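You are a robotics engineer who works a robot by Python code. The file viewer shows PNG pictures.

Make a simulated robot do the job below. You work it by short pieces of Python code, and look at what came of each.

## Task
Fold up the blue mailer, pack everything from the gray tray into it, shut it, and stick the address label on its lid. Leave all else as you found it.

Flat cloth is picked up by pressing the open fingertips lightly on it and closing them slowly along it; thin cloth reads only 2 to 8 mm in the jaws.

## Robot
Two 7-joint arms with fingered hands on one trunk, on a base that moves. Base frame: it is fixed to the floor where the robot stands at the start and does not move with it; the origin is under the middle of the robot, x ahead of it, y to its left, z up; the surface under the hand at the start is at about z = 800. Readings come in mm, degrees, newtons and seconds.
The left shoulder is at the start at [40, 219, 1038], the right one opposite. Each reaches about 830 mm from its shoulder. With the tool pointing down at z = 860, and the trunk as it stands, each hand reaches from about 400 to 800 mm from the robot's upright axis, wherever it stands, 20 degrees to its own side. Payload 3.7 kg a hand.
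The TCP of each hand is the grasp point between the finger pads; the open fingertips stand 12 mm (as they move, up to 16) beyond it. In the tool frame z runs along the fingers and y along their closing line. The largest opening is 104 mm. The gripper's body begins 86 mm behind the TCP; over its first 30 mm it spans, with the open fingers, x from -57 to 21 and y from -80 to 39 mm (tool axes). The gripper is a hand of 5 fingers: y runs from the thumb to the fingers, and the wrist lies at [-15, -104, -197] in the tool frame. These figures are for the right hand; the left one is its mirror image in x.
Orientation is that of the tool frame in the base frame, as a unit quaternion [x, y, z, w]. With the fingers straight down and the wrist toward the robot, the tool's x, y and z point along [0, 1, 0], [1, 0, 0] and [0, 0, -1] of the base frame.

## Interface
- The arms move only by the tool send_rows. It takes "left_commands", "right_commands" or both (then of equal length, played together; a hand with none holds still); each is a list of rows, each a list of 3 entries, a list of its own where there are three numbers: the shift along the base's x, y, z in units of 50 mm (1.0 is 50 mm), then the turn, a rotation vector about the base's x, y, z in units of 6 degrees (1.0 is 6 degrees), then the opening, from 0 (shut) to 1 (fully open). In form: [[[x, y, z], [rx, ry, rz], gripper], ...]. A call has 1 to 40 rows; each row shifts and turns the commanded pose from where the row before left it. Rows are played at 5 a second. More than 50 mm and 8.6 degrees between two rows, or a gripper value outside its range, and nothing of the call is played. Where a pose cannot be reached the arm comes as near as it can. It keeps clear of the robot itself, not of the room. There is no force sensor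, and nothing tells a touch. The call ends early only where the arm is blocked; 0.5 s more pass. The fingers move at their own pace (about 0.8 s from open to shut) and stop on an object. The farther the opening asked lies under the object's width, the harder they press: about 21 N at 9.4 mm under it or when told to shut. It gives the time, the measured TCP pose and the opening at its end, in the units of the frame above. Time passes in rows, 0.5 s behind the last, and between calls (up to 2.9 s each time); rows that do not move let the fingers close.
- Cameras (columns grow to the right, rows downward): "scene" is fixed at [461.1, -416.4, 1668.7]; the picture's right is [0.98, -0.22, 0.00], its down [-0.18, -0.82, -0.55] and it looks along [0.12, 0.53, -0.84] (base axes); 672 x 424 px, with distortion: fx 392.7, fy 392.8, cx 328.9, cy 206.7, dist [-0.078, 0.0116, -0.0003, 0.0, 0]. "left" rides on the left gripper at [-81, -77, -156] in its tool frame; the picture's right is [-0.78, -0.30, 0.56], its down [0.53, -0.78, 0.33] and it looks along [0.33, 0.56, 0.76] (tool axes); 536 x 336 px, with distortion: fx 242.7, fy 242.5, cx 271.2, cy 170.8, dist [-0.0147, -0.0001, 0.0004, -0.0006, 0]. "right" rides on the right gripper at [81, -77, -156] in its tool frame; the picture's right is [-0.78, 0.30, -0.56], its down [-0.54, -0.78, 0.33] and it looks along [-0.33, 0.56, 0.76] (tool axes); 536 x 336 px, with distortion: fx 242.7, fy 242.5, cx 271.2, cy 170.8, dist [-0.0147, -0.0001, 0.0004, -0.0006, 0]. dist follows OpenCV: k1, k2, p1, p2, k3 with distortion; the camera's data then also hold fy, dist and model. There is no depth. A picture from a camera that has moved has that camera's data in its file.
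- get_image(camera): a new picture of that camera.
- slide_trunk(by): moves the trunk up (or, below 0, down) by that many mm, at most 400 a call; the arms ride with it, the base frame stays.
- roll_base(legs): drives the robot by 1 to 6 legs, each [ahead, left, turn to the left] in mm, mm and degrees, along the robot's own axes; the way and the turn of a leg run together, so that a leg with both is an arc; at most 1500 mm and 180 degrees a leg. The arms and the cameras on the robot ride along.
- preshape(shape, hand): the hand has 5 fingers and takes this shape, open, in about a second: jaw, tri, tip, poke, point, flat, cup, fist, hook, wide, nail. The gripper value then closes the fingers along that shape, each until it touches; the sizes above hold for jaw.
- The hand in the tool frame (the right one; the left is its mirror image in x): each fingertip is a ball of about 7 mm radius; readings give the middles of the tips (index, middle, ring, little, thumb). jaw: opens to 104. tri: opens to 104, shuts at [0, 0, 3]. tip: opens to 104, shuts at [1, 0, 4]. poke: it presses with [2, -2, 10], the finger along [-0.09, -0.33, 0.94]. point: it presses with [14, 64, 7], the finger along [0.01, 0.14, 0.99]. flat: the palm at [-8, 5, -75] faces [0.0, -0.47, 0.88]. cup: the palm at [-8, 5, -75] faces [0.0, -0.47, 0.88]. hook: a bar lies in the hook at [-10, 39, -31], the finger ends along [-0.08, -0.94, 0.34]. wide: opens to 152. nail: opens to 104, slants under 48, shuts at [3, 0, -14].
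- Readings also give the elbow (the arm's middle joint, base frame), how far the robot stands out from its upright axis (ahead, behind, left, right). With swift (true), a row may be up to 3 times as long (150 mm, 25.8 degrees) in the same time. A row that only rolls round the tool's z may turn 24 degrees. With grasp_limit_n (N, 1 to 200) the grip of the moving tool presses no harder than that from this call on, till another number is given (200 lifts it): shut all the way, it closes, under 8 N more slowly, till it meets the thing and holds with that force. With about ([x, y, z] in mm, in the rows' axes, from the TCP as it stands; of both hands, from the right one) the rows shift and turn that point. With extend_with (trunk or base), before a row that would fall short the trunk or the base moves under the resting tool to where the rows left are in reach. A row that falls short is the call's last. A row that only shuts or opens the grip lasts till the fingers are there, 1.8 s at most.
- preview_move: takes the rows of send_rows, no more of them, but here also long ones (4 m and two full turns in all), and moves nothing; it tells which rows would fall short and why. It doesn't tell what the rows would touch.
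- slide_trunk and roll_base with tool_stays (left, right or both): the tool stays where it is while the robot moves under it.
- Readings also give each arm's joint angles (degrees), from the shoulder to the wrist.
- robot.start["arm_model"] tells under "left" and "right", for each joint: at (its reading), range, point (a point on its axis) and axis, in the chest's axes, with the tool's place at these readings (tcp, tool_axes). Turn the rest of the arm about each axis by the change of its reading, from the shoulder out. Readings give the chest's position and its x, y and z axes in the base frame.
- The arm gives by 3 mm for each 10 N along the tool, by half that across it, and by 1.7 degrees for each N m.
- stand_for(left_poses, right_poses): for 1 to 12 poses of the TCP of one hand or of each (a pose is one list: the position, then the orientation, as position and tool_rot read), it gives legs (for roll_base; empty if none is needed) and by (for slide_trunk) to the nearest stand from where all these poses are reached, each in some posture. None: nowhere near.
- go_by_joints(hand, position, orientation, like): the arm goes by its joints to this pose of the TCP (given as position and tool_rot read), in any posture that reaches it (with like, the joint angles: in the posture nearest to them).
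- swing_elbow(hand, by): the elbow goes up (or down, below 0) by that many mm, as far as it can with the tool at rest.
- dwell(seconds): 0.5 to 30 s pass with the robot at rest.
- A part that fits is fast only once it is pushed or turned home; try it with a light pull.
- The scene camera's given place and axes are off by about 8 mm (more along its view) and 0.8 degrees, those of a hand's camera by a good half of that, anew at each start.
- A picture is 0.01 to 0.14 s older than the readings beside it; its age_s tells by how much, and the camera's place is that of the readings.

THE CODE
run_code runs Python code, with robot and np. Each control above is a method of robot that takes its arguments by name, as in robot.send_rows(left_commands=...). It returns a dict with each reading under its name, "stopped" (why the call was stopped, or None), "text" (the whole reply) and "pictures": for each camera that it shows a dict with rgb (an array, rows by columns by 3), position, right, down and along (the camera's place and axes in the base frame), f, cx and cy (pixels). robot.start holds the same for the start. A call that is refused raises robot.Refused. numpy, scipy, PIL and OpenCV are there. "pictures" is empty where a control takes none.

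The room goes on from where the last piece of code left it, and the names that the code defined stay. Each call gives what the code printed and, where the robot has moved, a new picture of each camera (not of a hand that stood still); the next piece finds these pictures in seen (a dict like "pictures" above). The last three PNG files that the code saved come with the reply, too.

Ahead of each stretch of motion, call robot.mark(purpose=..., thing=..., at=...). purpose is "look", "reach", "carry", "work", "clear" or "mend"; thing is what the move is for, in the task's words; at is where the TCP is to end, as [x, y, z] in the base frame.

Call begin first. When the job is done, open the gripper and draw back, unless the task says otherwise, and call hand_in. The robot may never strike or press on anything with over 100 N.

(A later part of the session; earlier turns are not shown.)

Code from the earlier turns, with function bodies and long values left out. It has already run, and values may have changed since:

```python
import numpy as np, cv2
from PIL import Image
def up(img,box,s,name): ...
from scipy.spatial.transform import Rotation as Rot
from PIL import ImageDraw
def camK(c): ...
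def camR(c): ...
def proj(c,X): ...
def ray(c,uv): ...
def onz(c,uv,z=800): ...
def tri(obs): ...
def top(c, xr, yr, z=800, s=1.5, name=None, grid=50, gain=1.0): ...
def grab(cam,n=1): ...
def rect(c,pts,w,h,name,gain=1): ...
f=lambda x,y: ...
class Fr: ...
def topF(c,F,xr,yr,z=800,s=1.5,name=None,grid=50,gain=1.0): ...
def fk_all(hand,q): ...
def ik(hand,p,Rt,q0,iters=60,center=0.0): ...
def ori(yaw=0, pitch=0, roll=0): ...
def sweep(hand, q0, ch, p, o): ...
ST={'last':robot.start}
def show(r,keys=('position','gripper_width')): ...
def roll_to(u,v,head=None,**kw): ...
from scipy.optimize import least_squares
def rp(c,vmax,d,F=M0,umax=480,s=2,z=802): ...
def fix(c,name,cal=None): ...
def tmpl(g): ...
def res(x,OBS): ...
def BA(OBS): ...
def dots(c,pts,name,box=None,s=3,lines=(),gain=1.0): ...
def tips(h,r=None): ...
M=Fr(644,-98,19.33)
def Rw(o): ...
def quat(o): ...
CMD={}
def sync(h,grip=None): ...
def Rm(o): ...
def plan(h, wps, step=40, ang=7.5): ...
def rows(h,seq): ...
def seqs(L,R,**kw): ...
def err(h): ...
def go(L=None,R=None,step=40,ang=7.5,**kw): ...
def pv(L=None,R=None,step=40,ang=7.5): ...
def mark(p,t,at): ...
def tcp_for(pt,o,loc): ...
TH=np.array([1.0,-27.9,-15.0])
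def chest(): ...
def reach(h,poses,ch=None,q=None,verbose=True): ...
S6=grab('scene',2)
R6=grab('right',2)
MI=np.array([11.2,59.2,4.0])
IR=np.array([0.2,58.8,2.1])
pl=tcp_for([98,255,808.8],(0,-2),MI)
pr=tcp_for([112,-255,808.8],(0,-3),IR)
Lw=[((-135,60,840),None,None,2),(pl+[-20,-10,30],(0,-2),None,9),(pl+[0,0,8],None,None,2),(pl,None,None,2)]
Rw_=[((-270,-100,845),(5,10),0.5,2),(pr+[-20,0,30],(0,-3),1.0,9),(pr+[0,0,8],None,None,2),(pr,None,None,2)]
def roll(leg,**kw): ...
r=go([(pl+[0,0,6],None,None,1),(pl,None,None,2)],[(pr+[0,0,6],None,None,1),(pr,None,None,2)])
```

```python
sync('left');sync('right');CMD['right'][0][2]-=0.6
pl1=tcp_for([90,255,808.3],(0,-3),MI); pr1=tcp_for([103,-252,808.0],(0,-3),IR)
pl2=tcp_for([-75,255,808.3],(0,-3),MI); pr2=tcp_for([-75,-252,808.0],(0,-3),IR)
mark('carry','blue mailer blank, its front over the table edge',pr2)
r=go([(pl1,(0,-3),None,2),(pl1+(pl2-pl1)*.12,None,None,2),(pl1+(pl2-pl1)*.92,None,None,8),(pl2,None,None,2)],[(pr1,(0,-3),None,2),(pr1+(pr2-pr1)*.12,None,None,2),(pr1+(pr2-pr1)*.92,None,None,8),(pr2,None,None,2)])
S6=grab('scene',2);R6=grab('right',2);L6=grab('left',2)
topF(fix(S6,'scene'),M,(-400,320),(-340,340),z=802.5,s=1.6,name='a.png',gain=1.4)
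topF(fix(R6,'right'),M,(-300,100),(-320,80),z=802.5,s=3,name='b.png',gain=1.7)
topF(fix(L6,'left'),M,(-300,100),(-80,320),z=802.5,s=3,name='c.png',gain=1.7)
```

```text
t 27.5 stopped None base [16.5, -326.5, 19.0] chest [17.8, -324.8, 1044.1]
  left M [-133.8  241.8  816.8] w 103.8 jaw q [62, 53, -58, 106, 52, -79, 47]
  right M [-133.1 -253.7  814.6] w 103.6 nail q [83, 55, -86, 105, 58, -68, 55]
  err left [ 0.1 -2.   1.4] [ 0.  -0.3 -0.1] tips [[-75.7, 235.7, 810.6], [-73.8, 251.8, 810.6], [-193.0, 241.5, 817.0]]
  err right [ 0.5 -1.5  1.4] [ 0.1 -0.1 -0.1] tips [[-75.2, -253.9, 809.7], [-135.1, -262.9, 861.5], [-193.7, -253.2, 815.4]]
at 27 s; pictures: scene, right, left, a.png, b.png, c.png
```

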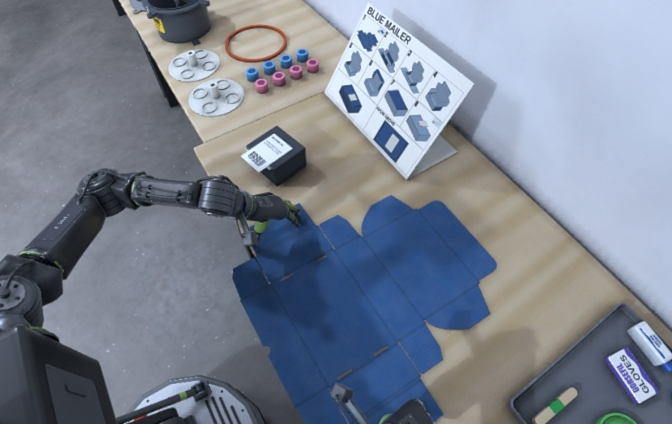

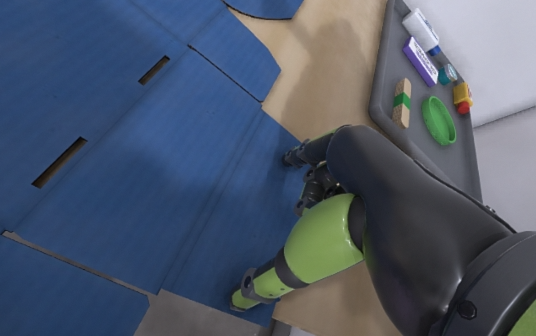

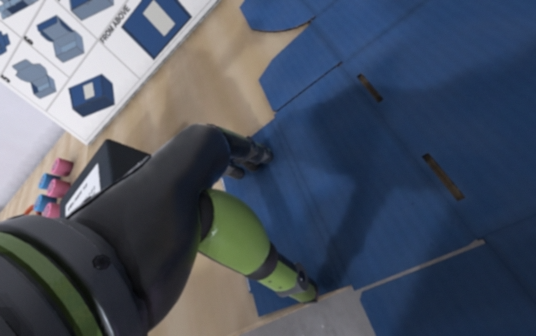

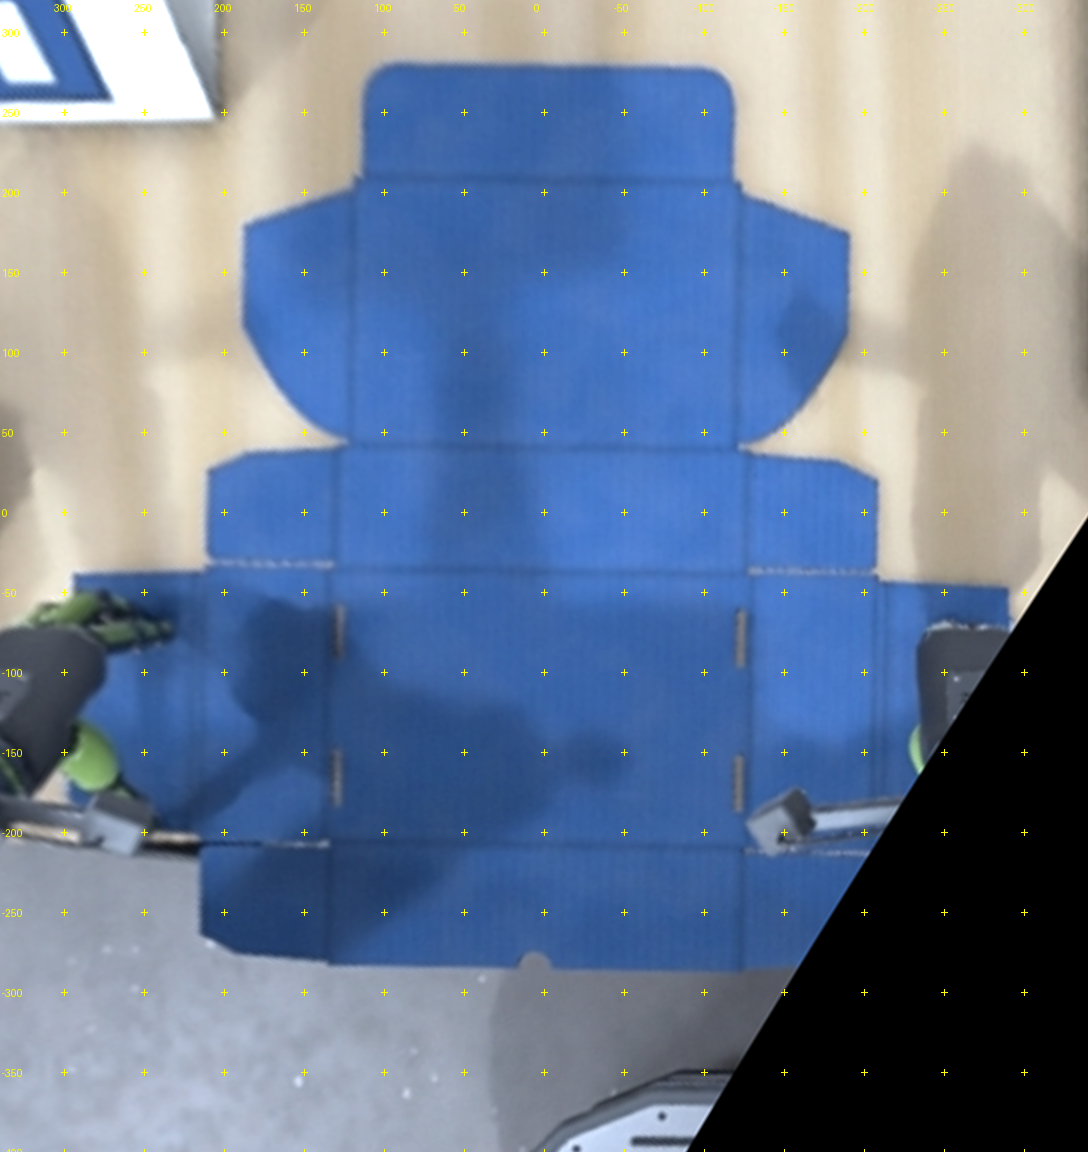

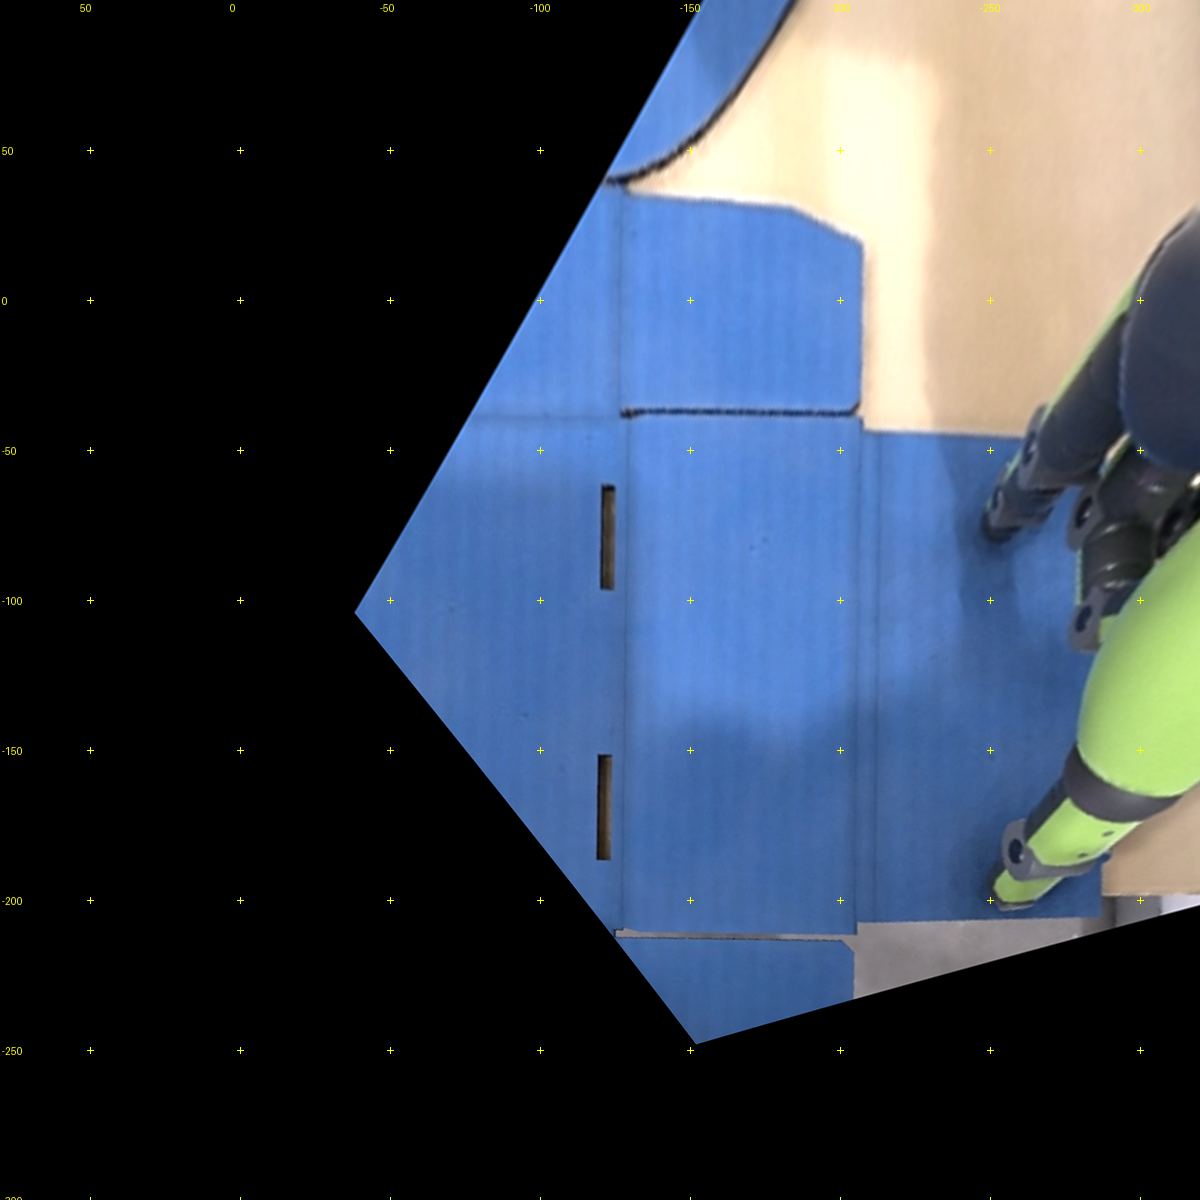

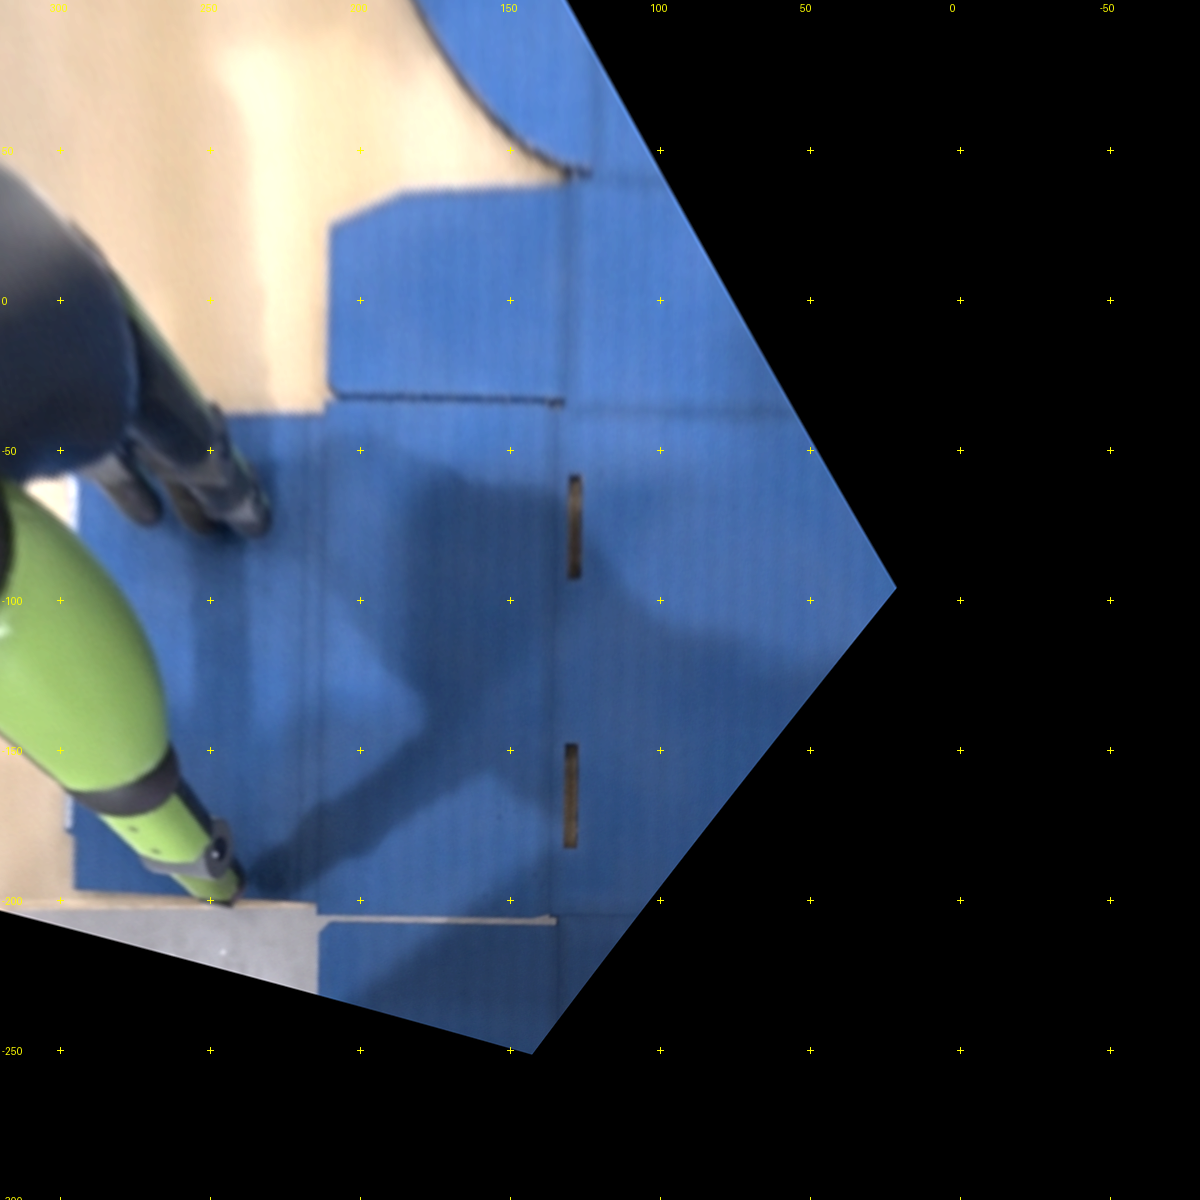

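```python
B=Fr(-123,3,-0.7)   # blank in the table frame M
def fw(th,v=-105,r=64,off=9.5):
    t=np.radians(th); return B.w([-85.3-r*np.cos(t)-off*np.sin(t),v,802+r*np.sin(t)-off*np.cos(t)])
lh=B.w([32,55,0])
Lw=[((-125,225,835),None,None,1),(lh+[0,0,826],(-65,0),None,9),(lh+[0,0,814],None,None,1),(lh+[0,0,809.5],None,None,2)]
o=(20,40)
Rw_=[((-140,-250,840),None,None,1),(tcp_for([-312,-104,835],(15,28),TH),(15,28),0.38,7),(tcp_for([-303,-102,786],o,TH),o,None,3),(tcp_for(fw(0)+[0,0,-5],o,TH),None,None,2)]
pv(Lw,Rw_)
_=reach('right',[(w[0],w[1] or o) for w in Rw_[1:]])
```

```text
13 right hand would fall short: row 7, 8 (row 7: joint 4 at its end (1 is at the shoulder); short by 17.0 mm and 3.0 degrees; another posture of the arm reaches the last pose; with extend_with the robot looks for a place from which the rows are in reach)
left fingertips at the last pose, as now bent (base frame): [[575.0, -120.0, 807.0], [589.0, -110.0, 806.0], [601.0, -98.0, 810.0], [610.0, -85.0, 829.0], [498.0, -32.0, 808.0]]
right fingertips at the last pose, as now bent (base frame): [[479.0, -235.0, 830.0], [424.0, -292.0, 827.0], [428.0, -309.0, 832.0], [431.0, -321.0, 836.0], [409.0, -292.0, 754.0]]
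right [-281, -97, 835] (15, 28) [58, 45, -83, 142, 1, -83, 78] ERR 33 1 elb [-427, -439, 919] wr [-426, -147, 950]
right [-274, -92, 792] (20, 40) [31, 52, -76, 141, -31, -64, 78] ok 0 0 elb [-516, -466, 867] wr [-463, -177, 876]
right [-244, -91, 794] (20, 40) [28, 49, -66, 137, -25, -59, 72] ok 0 0 elb [-520, -455, 851] wr [-433, -175, 878]
at 27 s; pictures: scene
```

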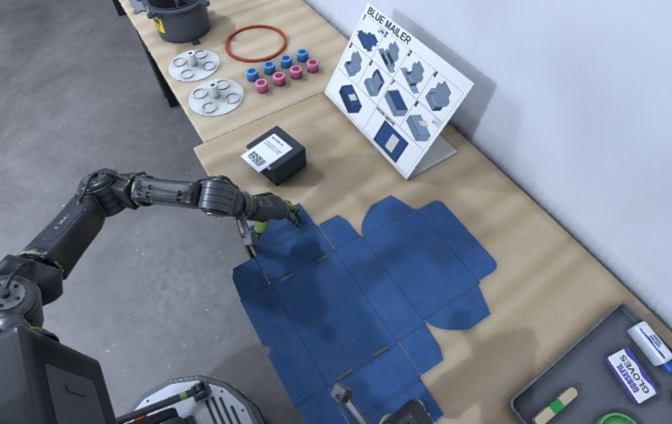

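```python
o=(35,40)
Rw_=[((-140,-250,840),None,None,1),(tcp_for([-297,-108,822],(35,32),TH),(35,32),0.38,7),(tcp_for([-300,-108,788],o,TH),o,None,3),(tcp_for(fw(0)+[0,0,-5],o,TH),None,None,2)]
pv(Lw,Rw_)
_=reach('right',[(w[0],w[1] or o) for w in Rw_[1:]])
```

```text
13 every row is in reach
left fingertips at the last pose, as now bent (base frame): [[575.0, -120.0, 807.0], [589.0, -110.0, 806.0], [601.0, -98.0, 810.0], [610.0, -85.0, 829.0], [498.0, -32.0, 808.0]]
right fingertips at the last pose, as now bent (base frame): [[465.0, -221.0, 829.0], [426.0, -291.0, 827.0], [435.0, -306.0, 831.0], [441.0, -317.0, 836.0], [412.0, -295.0, 753.0]]
right [-271, -91, 824] (35, 32) [53, 62, -79, 142, 1, -47, 69] ok 2 0 elb [-494, -497, 945] wr [-418, -214, 935]
right [-274, -91, 794] (35, 40) [30, 61, -68, 138, -23, -38, 76] ok 0 0 elb [-538, -496, 901] wr [-435, -222, 878]
right [-248, -83, 794] (35, 40) [30, 56, -64, 134, -16, -37, 69] ok 0 0 elb [-528, -482, 884] wr [-408, -214, 878]
at 27 s; pictures: scene
```

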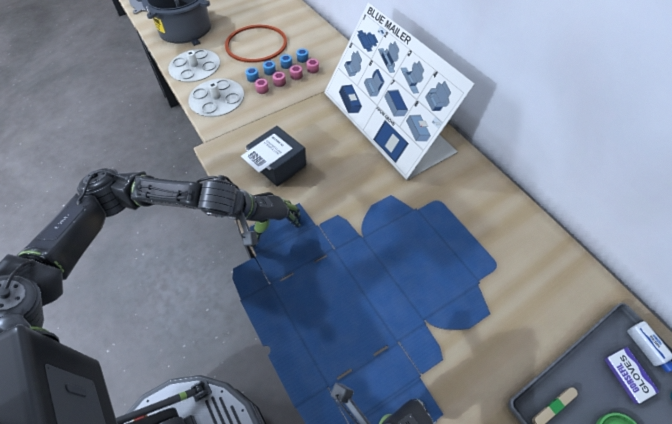

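```python
mark('reach','front wall of the blue mailer',Rw_[-1][0])
r=go(Lw,Rw_)
print(r['right_fingertips'])
```

```text
t 31.3 stopped None base [16.4, -326.5, 19.0] chest [18.0, -325.4, 1036.5]
  left M [-92.5  57.2 813.3] w 103.8 jaw q [69, 26, -59, 76, 81, -70, -24]
  right M [-247.3  -83.1  791.9] w 39.5 nail q [48, 59, -84, 135, -22, -41, 84]
  err left [-2.1 -0.4  3.8] [-0.8 -0.2 -0.3] tips [[-73.5, 1.7, 810.7], [-58.2, 8.0, 810.1], [-117.5, 110.7, 809.9]]
  err right [ 0.3  0.1 -2. ] [ 0.1  0.4 -0.1] tips [[-239.8, -75.1, 818.9], [-269.2, -109.7, 825.1], [-272.2, -98.9, 786.3]]
[[2.5, 25.5, -13.9], [-9.1, -4.3, -46.8], [-24.8, -6.5, -54.7], [-36.0, -8.2, -61.6], [1.3, -26.2, -14.5]]
at 31 s; pictures: scene, right, left
```

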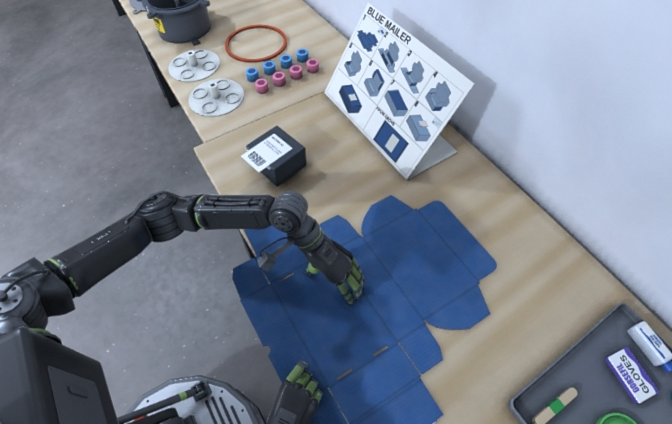

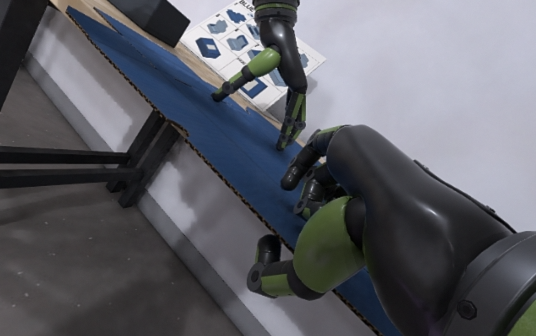

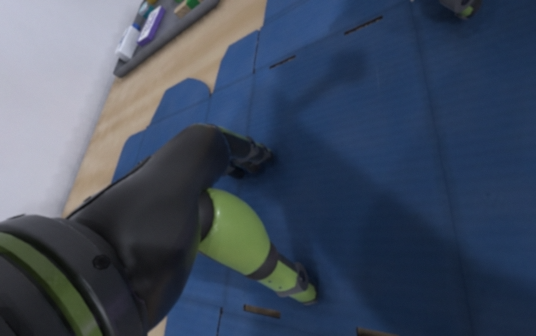

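```python
TH=np.array([1.2,-27,-14.7])
def wp_fw(th,n=1,r=64):
    s=min(th/100,1); o=(35-15*s,40-27*s); return (tcp_for(fw(th,r=r),o,TH),o,None,n)
mark('work','front wall of the blue mailer',wp_fw(112)[0])
r=go(None,[wp_fw(t) for t in (4,14,26,38,50,62,74,86,96,105,112)])
print(r['right_fingertips'],err('left'))
# model of the blank
def hinge(T,p,ax,a):
    H=np.eye(4);Rr=Rot.from_rotvec(np.radians(a)*np.array(ax,float)).as_matrix();H[:3,:3]=Rr;H[:3,3]=np.array([*p,0.])-Rr@np.array([*p,0.]);return T@H
ANG=dict(f=0,b=0,lid=0,tuck=0,dL=0,dR=0,eFL=0,eFR=0,eBL=0,eBR=0,sL=0,sR=0,iL=0,iR=0)
def model(B,A,z=802.,tilt=0,rl=0):
    T=np.eye(4);T[:3,:3]=B.R@Rot.from_euler('yx',[-tilt,rl],degrees=True).as_matrix();T[:3,3]=B.o+[0,0,z]; Pn={}
    def add(n,T,pts): Pn[n]=(T@np.array([[*p,0,1] for p in pts]).T).T[:,:3]; Pn['T'+n]=T
    add('base',T,[(-85.5,-131.5),(-85.5,131.5),(85.5,131.5),(85.5,-131.5)])
    Tf=hinge(T,(-85.5,0),(0,1,0),A['f']); add('f',Tf,[(-85.5,-129),(-85.5,129),(-163,129),(-163,11),(-153,0),(-163,-11),(-163,-129)])
    Tb=hinge(T,(85.5,0),(0,-1,0),A['b']); add('b',Tb,[(85.5,-129),(85.5,129),(163,129),(163,-129)])
    Tl=hinge(Tb,(163,0),(0,-1,0),A['lid']); add('lid',Tl,[(163,-121),(163,121),(330,121),(330,-121)])
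    Tt=hinge(Tl,(330,0),(0,-1,0),A['tuck']); add('tuck',Tt,[(330,-116),(330,116),(383,116),(397,110),(403,96),(403,-96),(397,-110),(383,-116)])
    for n,s in (('L',1),('R',-1)):
        add('d'+n,hinge(Tl,(0,121*s),(s,0,0),A['d'+n]),[(165,121*s),(324,121*s),(300,189.6*s),(236,189.6*s),(200,166*s),(176,146*s)])
        add('eF'+n,hinge(Tf,(0,129*s),(s,0,0),A['eF'+n]),[(-88,129*s),(-161,129*s),(-157,186*s),(-146,210*s),(-92,210*s),(-88,206*s)])
        add('eB'+n,hinge(Tb,(0,129*s),(s,0,0),A['eB'+n]),[(88,129*s),(161,129*s),(157,186*s),(146,210*s),(92,210*s),(88,206*s)])
        Ts=hinge(T,(0,131.5*s),(s,0,0),A['s'+n]); add('s'+n,Ts,[(-85.5,131.5*s),(85.5,131.5*s),(85.5,210*s),(-85.5,210*s)])
        Tp=hinge(Ts,(0,210*s),(s,0,0),A.get('p'+n,A['i'+n]/2)); Ti=hinge(Tp,(0,216.5*s),(s,0,0),A['i'+n]-A.get('p'+n,A['i'+n]/2))
        add('i'+n,Ti,[(-82,216.5*s),(82,216.5*s),(80,292.7*s),(-80,292.7*s)])
    return Pn
def wire(Pn,keys=None):
    return [M.w(np.vstack([v,v[:1]])) for k,v in Pn.items() if k[0]!='T' and (keys is None or k in keys)]
def look(n=2):
    return {k:fix(grab(k,n),k) for k in ('scene','right','left')}
def over(C,Pn,keys=None,box=(200,120,540,424),pts=(),gain=1.5):
    L=wire(Pn,keys); pts=[[*M.w(p[:3]),*p[3:]] for p in pts]
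    dots(C['scene'],pts,'a.png',box,3.5,L,gain); dots(C['right'],pts,'b.png',None,2.4,L,gain); dots(C['left'],pts,'c.png',None,2.4,L,gain)
C=look(); ANG['f']=112
over(C,model(B,ANG))
```

```text
t 34.0 stopped None base [16.5, -326.5, 19.0] chest [18.8, -326.2, 1037.4]
  left M [-89.3  57.3 816.4] w 97.9 jaw q [69, 26, -59, 76, 81, -70, -24]
  right M [-167.8  -93.3  856.7] w 39.8 nail q [81, 44, -82, 121, 42, -68, 63]
  err right [-1.6 -1.2  0.1] [-0.   0.2  0.2] tips [[-148.2, -83.5, 875.9], [-178.3, -106.9, 901.4], [-196.5, -101.0, 866.6]]
[[2.5, 25.5, -13.9], [-9.1, -4.3, -46.8], [-24.8, -6.5, -54.7], [-36.0, -8.2, -61.6], [2.7, -26.7, -16.2]] (array([ 1.1, -0.3,  6.9]), array([-0.4, -0.5,  0.2]))
at 34 s; pictures: scene, right, left, a.png, b.png, c.png
```

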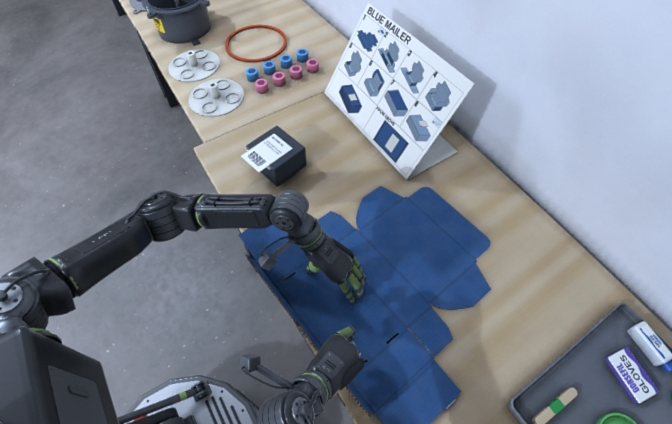

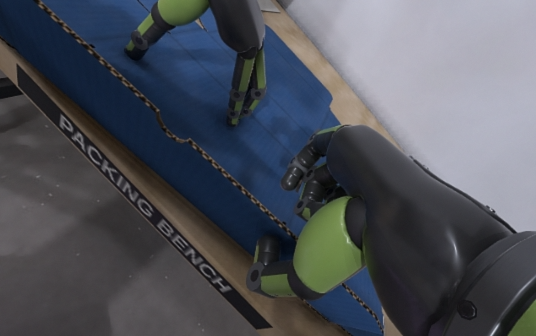

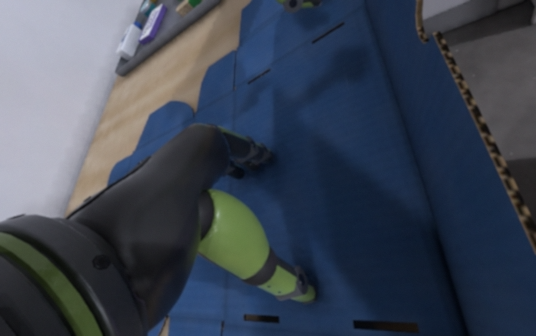

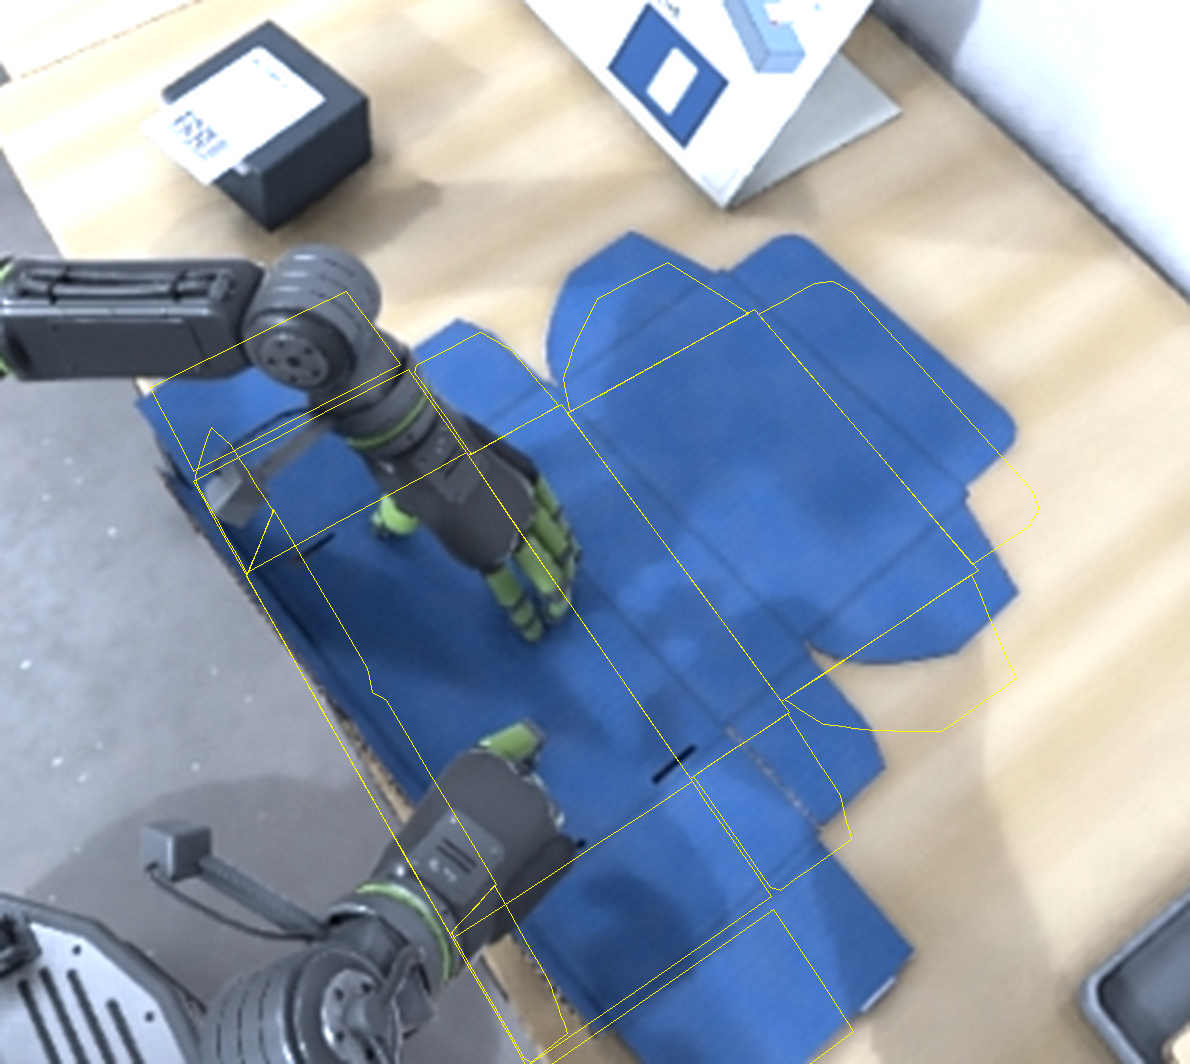

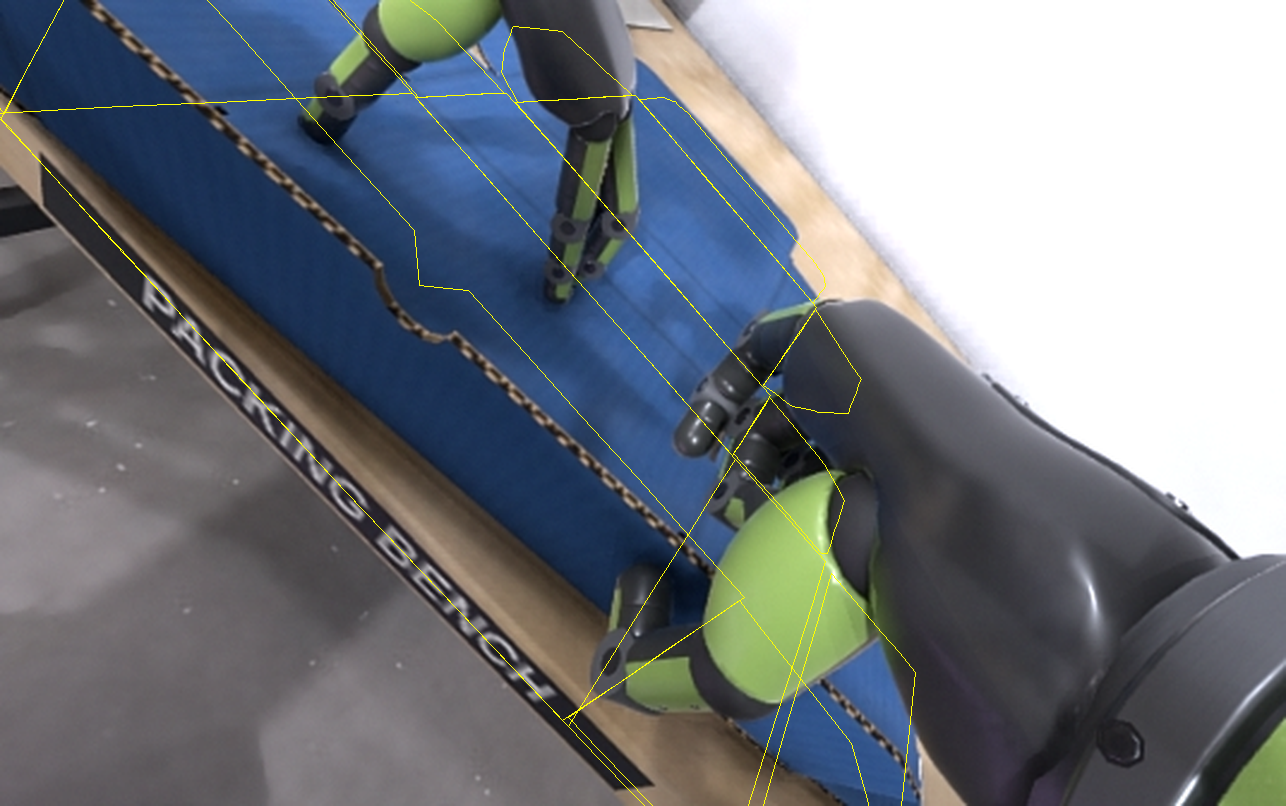

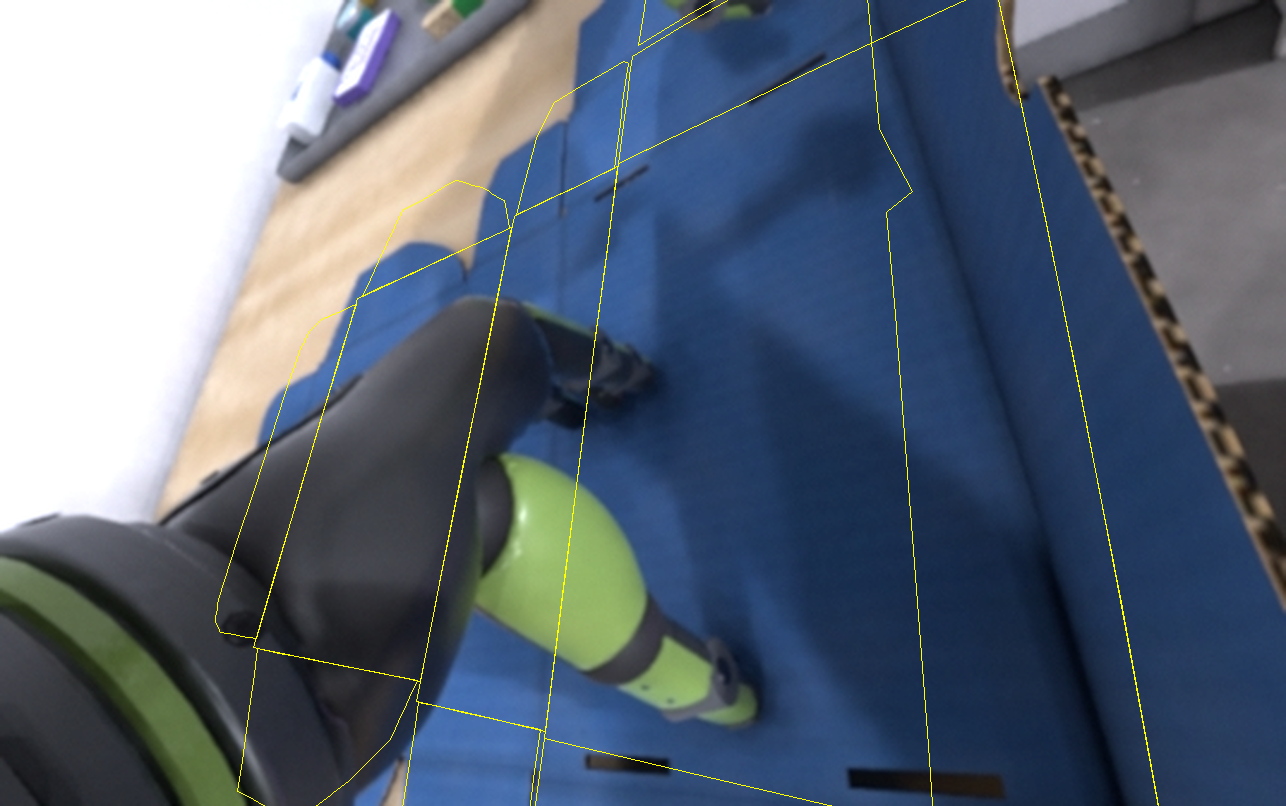

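```python
STATE=dict(u=-123,v=3,a=-0.7,z=803.,tilt=0,rl=0,**ANG)
def mdl(S=None):
    S=S or STATE; return model(Fr(S['u'],S['v'],S['a']),S,S['z'],S['tilt'],S['rl'])
def pt(Pn,pan,uv,d=0): return (Pn['T'+pan]@np.array([uv[0],uv[1],d,1]))[:3]
BOX={'scene':(200,120,3.5),'right':(0,0,2.4),'left':(0,0,2.4)}
def unz(cam,p): x0,y0,s=BOX[cam]; return np.array([p[0]/s+x0-.5,p[1]/s+y0-.5])
def fit(obs,free,C_=None,prior=None):
    C_=C_ or C; x0=np.array([STATE[k] for k in free],float)
    def f(x):
        S=dict(STATE);S.update(zip(free,x));Pn=mdl(S);r=[]
        for cam,pan,uv,px in obs:
            if len(np.shape(uv))==2:  # point on a line
                a,b=[proj(C_[cam],M.w(pt(Pn,pan,q))) for q in uv]; d=(b-a)/np.linalg.norm(b-a); e=unz(cam,px)-a; r+=[0,e[0]*d[1]-e[1]*d[0]]
            else: r+=list(proj(C_[cam],M.w(pt(Pn,pan,uv)))-unz(cam,px))
        return np.nan_to_num(np.r_[r,(x-x0)*0.01],nan=100)
    s=least_squares(f,x0,loss='soft_l1'); STATE.update(zip(free,[float(v) for v in s.x]))
    print({k:round(STATE[k],1) for k in free},'res',np.linalg.norm(s.fun[:2*len(obs)].reshape(-1,2),axis=1).round(1))
STATE['f']=75
fit([('scene','dL',(300,189.6),(632,232)),('scene','dR',(300,-189.6),(1018,592)),('scene','eBR',(146,-210),(885,767)),('scene','eBL',(146,210),(459,319)),('scene','iR',(80,-292.7),(913,951)),('scene','base',(45.3,-125.6),(674,764)),('scene','base',(-45.3,125.6),(315,547)),('scene','iL',(-80,292.7),(136,404)),
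('right','f',(-163,11),(381,264)),('right','f',(-163,-11),(456,333)),('right','f',[(-163,129),(-163,0)],(150,35)),('right','f',[(-163,0),(-163,-129)],(690,545)),
('left','base',(45.3,125.6),(628,764)),('left','base',(-45.3,125.6),(925,781)),('left','base',(45.3,-125.6),(622,183)),('left','base',(-45.3,-125.6),(788,78)),('left','f',(-163,11),(1041,82))],['u','v','a','z','tilt','rl','f','b'])
over(C,mdl());print(r['left_fingertips'],M.l(tips('left')).round(1))
```

```text
{'u': -103.1, 'v': 4.9, 'a': 6.8, 'z': 803.9, 'tilt': -2.3, 'rl': 0.1, 'f': 76.0, 'b': 2.6} res [1.  0.3 0.2 0.8 0.3 0.5 1.7 1.1 0.6 2.3 4.7 0.4 1.  1.  0.2 0.8 9.1]
[[-6.6, 58.9, 3.0], [10.2, 60.5, 4.4], [28.3, 60.4, 0.3], [43.2, 56.4, -18.4], [-0.4, -59.1, 2.6]] [[ -70.2    1.1  814. ]
 [ -54.3    6.8  812.7]
 [ -38.    14.7  816.9]
 [ -26.3   24.8  835.6]
 [-114.8  110.6  813.2]]
at 34 s; pictures: a.png, b.png, c.png
```

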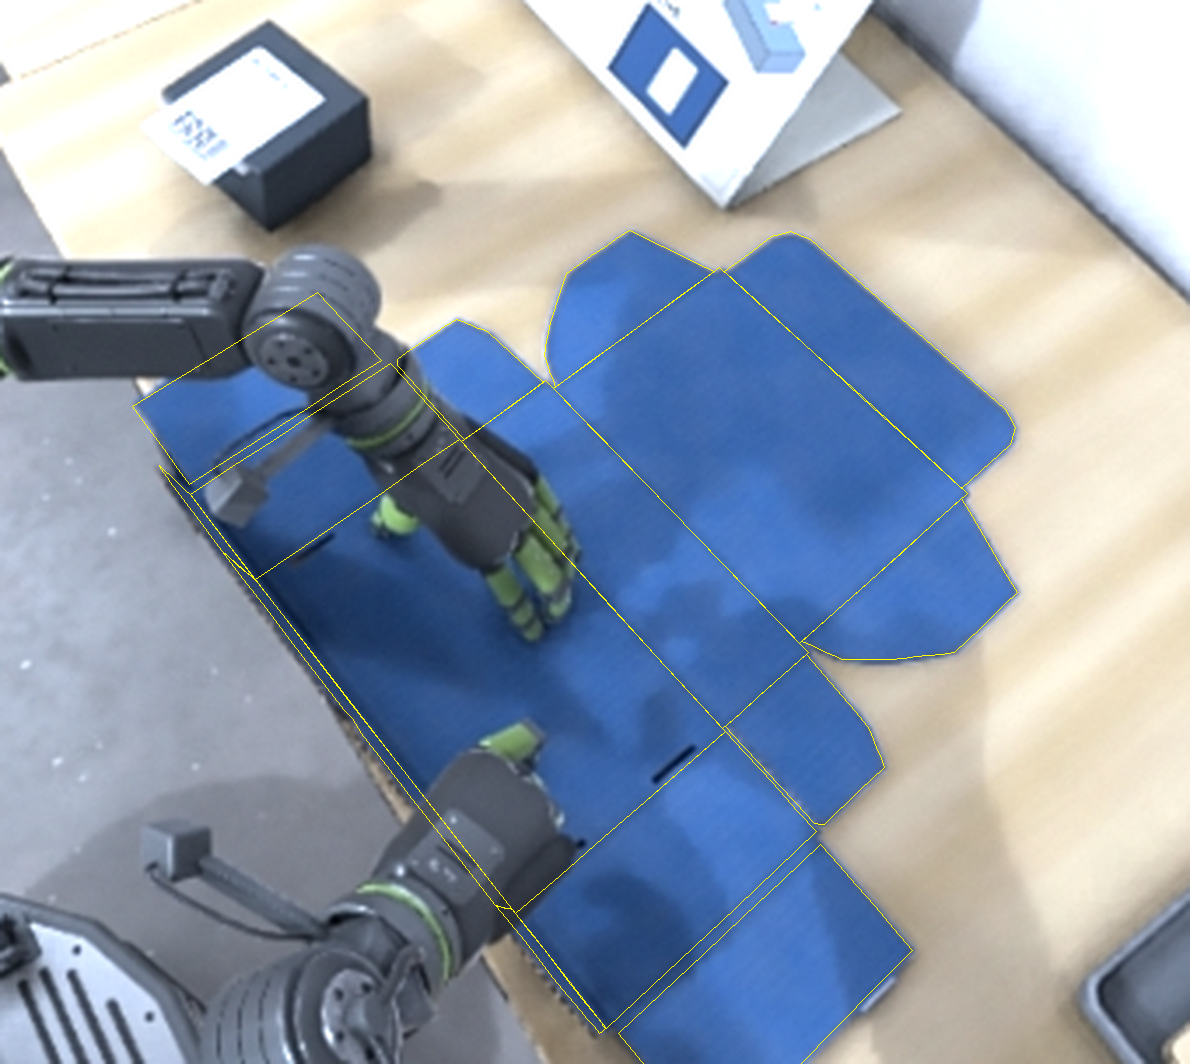

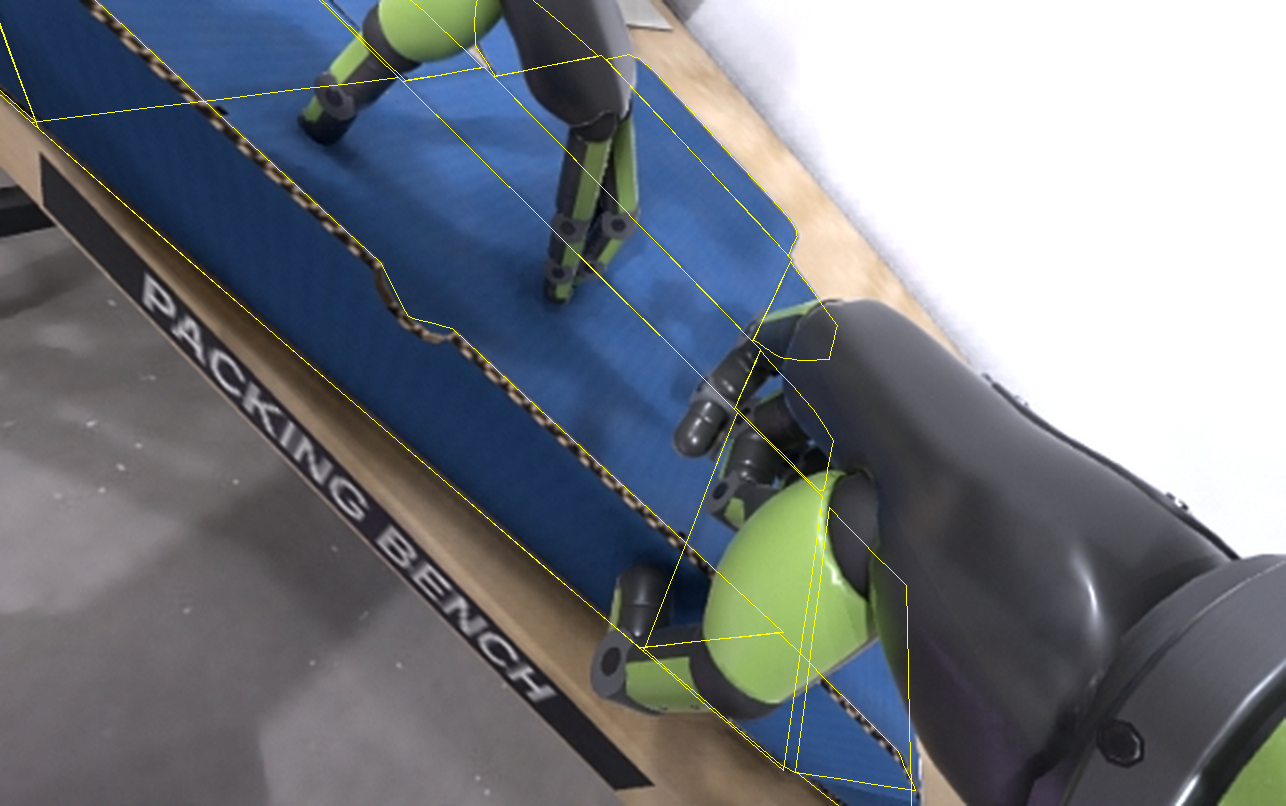

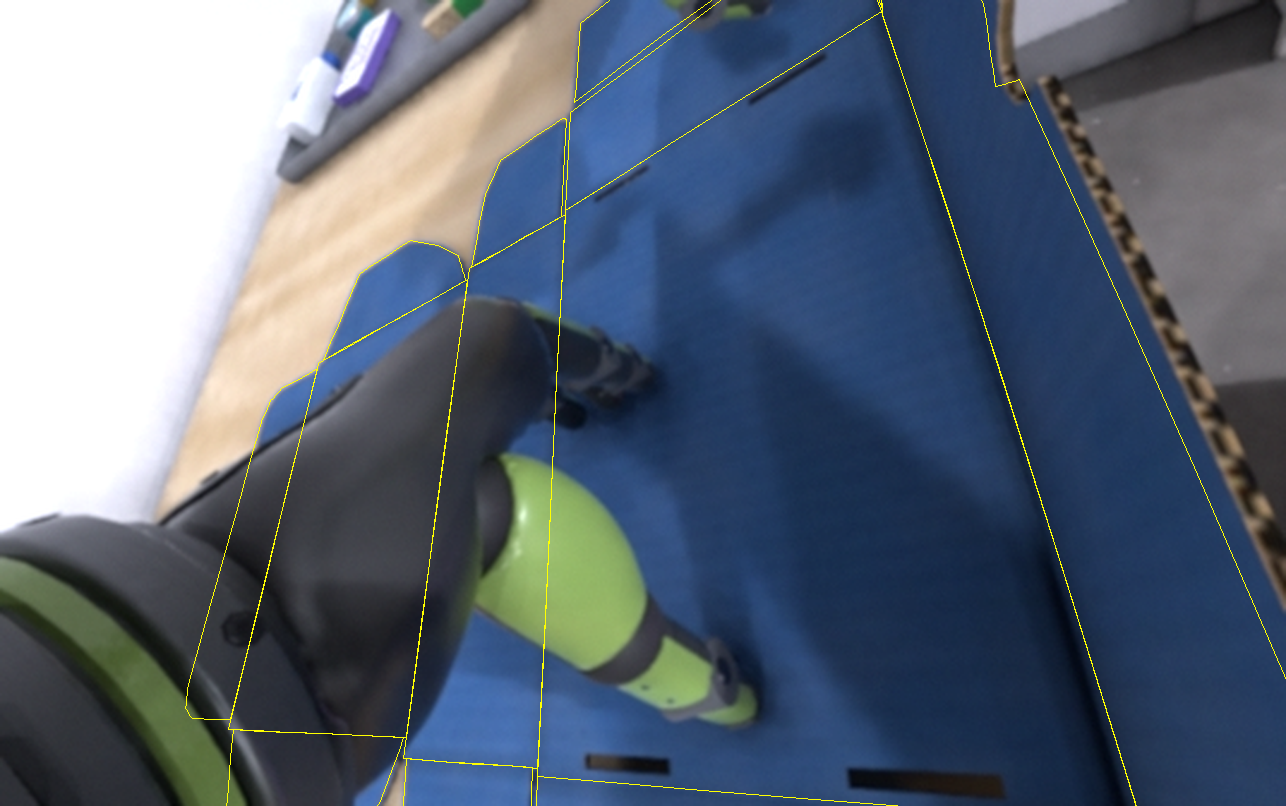

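```python
z=[[[0,0,0],[0,0,0],1.0]]
q=robot.preview_move(left_commands=z); print(q['text']); print({k:v for k,v in q.items() if k not in('text','pictures')})
print(tips('left').round(1), CMD['left'][0])
print(ST['last']['text'])
```

```text
every row is in reach
left fingertips at the last pose, as now bent (base frame): [[576.0, -121.0, 807.0], [588.0, -110.0, 806.0], [601.0, -98.0, 810.0], [610.0, -85.0, 829.0], [498.0, -32.0, 808.0]]
{'stopped': None, 'every row is in reach': '', 'left fingertips at the last pose, as now bent (base frame)': [[576.0, -121.0, 807.0], [588.0, -110.0, 806.0], [601.0, -98.0, 810.0], [610.0, -85.0, 829.0], [498.0, -32.0, 808.0]]}
[[ 577.4 -120.1  814. ]
 [ 590.5 -109.5  812.7]
 [ 603.3  -96.7  816.9]
 [ 611.   -83.3  835.6]
 [ 499.1  -31.7  813.2]] [-90.33045312  57.6049513  809.5       ]
time_s: 34.0
left_position: [540.8, -73.5, 816.4]
left_tool_rot: [0.926, 0.379, 0.004, 0.004]
left_gripper_width: 97.9
left_shape: jaw
left_fingertips: [[-6.6, 58.9, 3.0], [10.2, 60.5, 4.4], [28.3, 60.4, 0.3], [43.2, 56.4, -18.4], [-0.4, -59.1, 2.6]]
left_joint angles: [69.3, 26.2, -58.9, 75.8, 80.6, -70.2, -24.1]
left_elbow: [203.1, 105.3, 945.0]
right_position: [516.6, -241.6, 856.7]
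right_tool_rot: [0.424, 0.899, 0.101, 0.047]
right_gripper_width: 39.8
right_shape: nail
right_fingertips: [[2.5, 25.5, -13.9], [-9.1, -4.3, -46.8], [-24.8, -6.5, -54.7], [-36.0, -8.2, -61.6], [2.7, -26.7, -16.2]]
right_joint angles: [81.4, 44.2, -82.4, 121.2, 42.4, -67.9, 63.1]
right_elbow: [420.9, -636.7, 1005.1]
right joints allow a turn about the tool's z of: [120.0, -210.0]
trunk travel left (down, up): [-275.0, 196.0]
robot x, y, heading: [16.5, -326.5, 19.0]
stands out: [650.0, 409.0, 422.0, 493.0]
chest position: [18.8, -326.2, 1037.4]
chest axes: [[0.9454, 0.3258, -0.0014], [-0.3258, 0.9454, 0.0009], [0.0016, -0.0004, 1.0]]
at 34 s; pictures: scene
```

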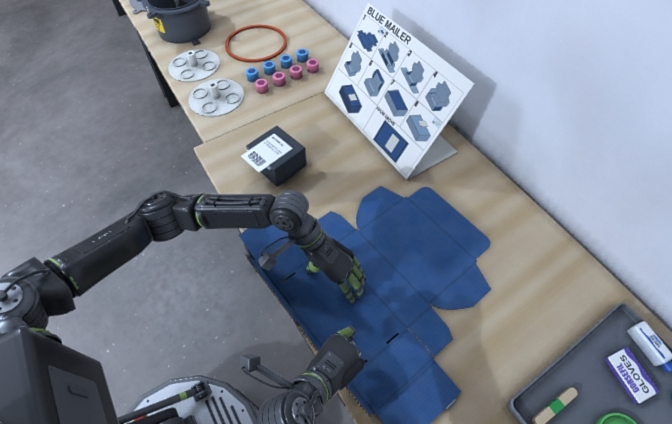

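```python
def tool(h,r=None):
    r=r or ST['last']; return np.array(r[h+'_position']),Rot.from_quat(r[h+'_tool_rot']).as_matrix()
def onplane_tool(c,uv,h,x):
    p,R=tool(h); o=R.T@(np.array(c['position'])-p); d=R.T@ray(c,uv); return o+d*(x-o[0])/d[0]
for n,px,x in [('DIP',(558,272),-14),('PIP',(567,228),-14),('MCP',(597,125),-14),('tip',(558,290),-6),('thIP',(335,98),-9),('thMCP',(385,50),-3),('thbase',(480,5),0),('mPIP',(622,222),3)]:
    print(n,onplane_tool(C['right'],unz('right',px),'left',x).round())
def gridtool(c,h,x,name):
    p,R=tool(h); s=4; ys=np.arange(-180,120,1/s); zs=np.arange(-280,30,1/s); Z,Y=np.meshgrid(zs,ys,indexing='ij')
    uv=np.nan_to_num(proj(c,np.stack([np.full_like(Y,x),Y,Z],-1)@R.T+p),nan=-9).astype(np.float32)
    I=Image.fromarray(np.clip(cv2.remap(c['rgb'],uv[...,0],uv[...,1],cv2.INTER_CUBIC)*1.6,0,255).astype(np.uint8)); d=ImageDraw.Draw(I)
    for y in range(-180,120,20):
        d.text(((y+180)*s,0),str(y),fill=(255,255,0))
        for z in range(-280,30,20):
            d.text((0,(z+280)*s),str(z),fill=(255,255,0)); u,v=(y+180)*s,(z+280)*s; d.ellipse([u-1.5,v-1.5,u+1.5,v+1.5],fill=(255,255,0))
    I.save(name)
gridtool(C['right'],'left',-6,'a.png')
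gridtool(C['scene'],'left',0,'b.png')
gridtool(C['right'],'right',4,'c.png')
```

```text
DIP [-14.  54. -10.]
PIP [-14.  46. -32.]
MCP [-14.  32. -77.]
tip [-6. 61.  5.]
thIP [ -9. -54. -18.]
thMCP [ -3. -44. -44.]
thbase [  0. -22. -79.]
mPIP [  3.  66. -41.]
at 34 s; pictures: a.png, b.png, c.png
```

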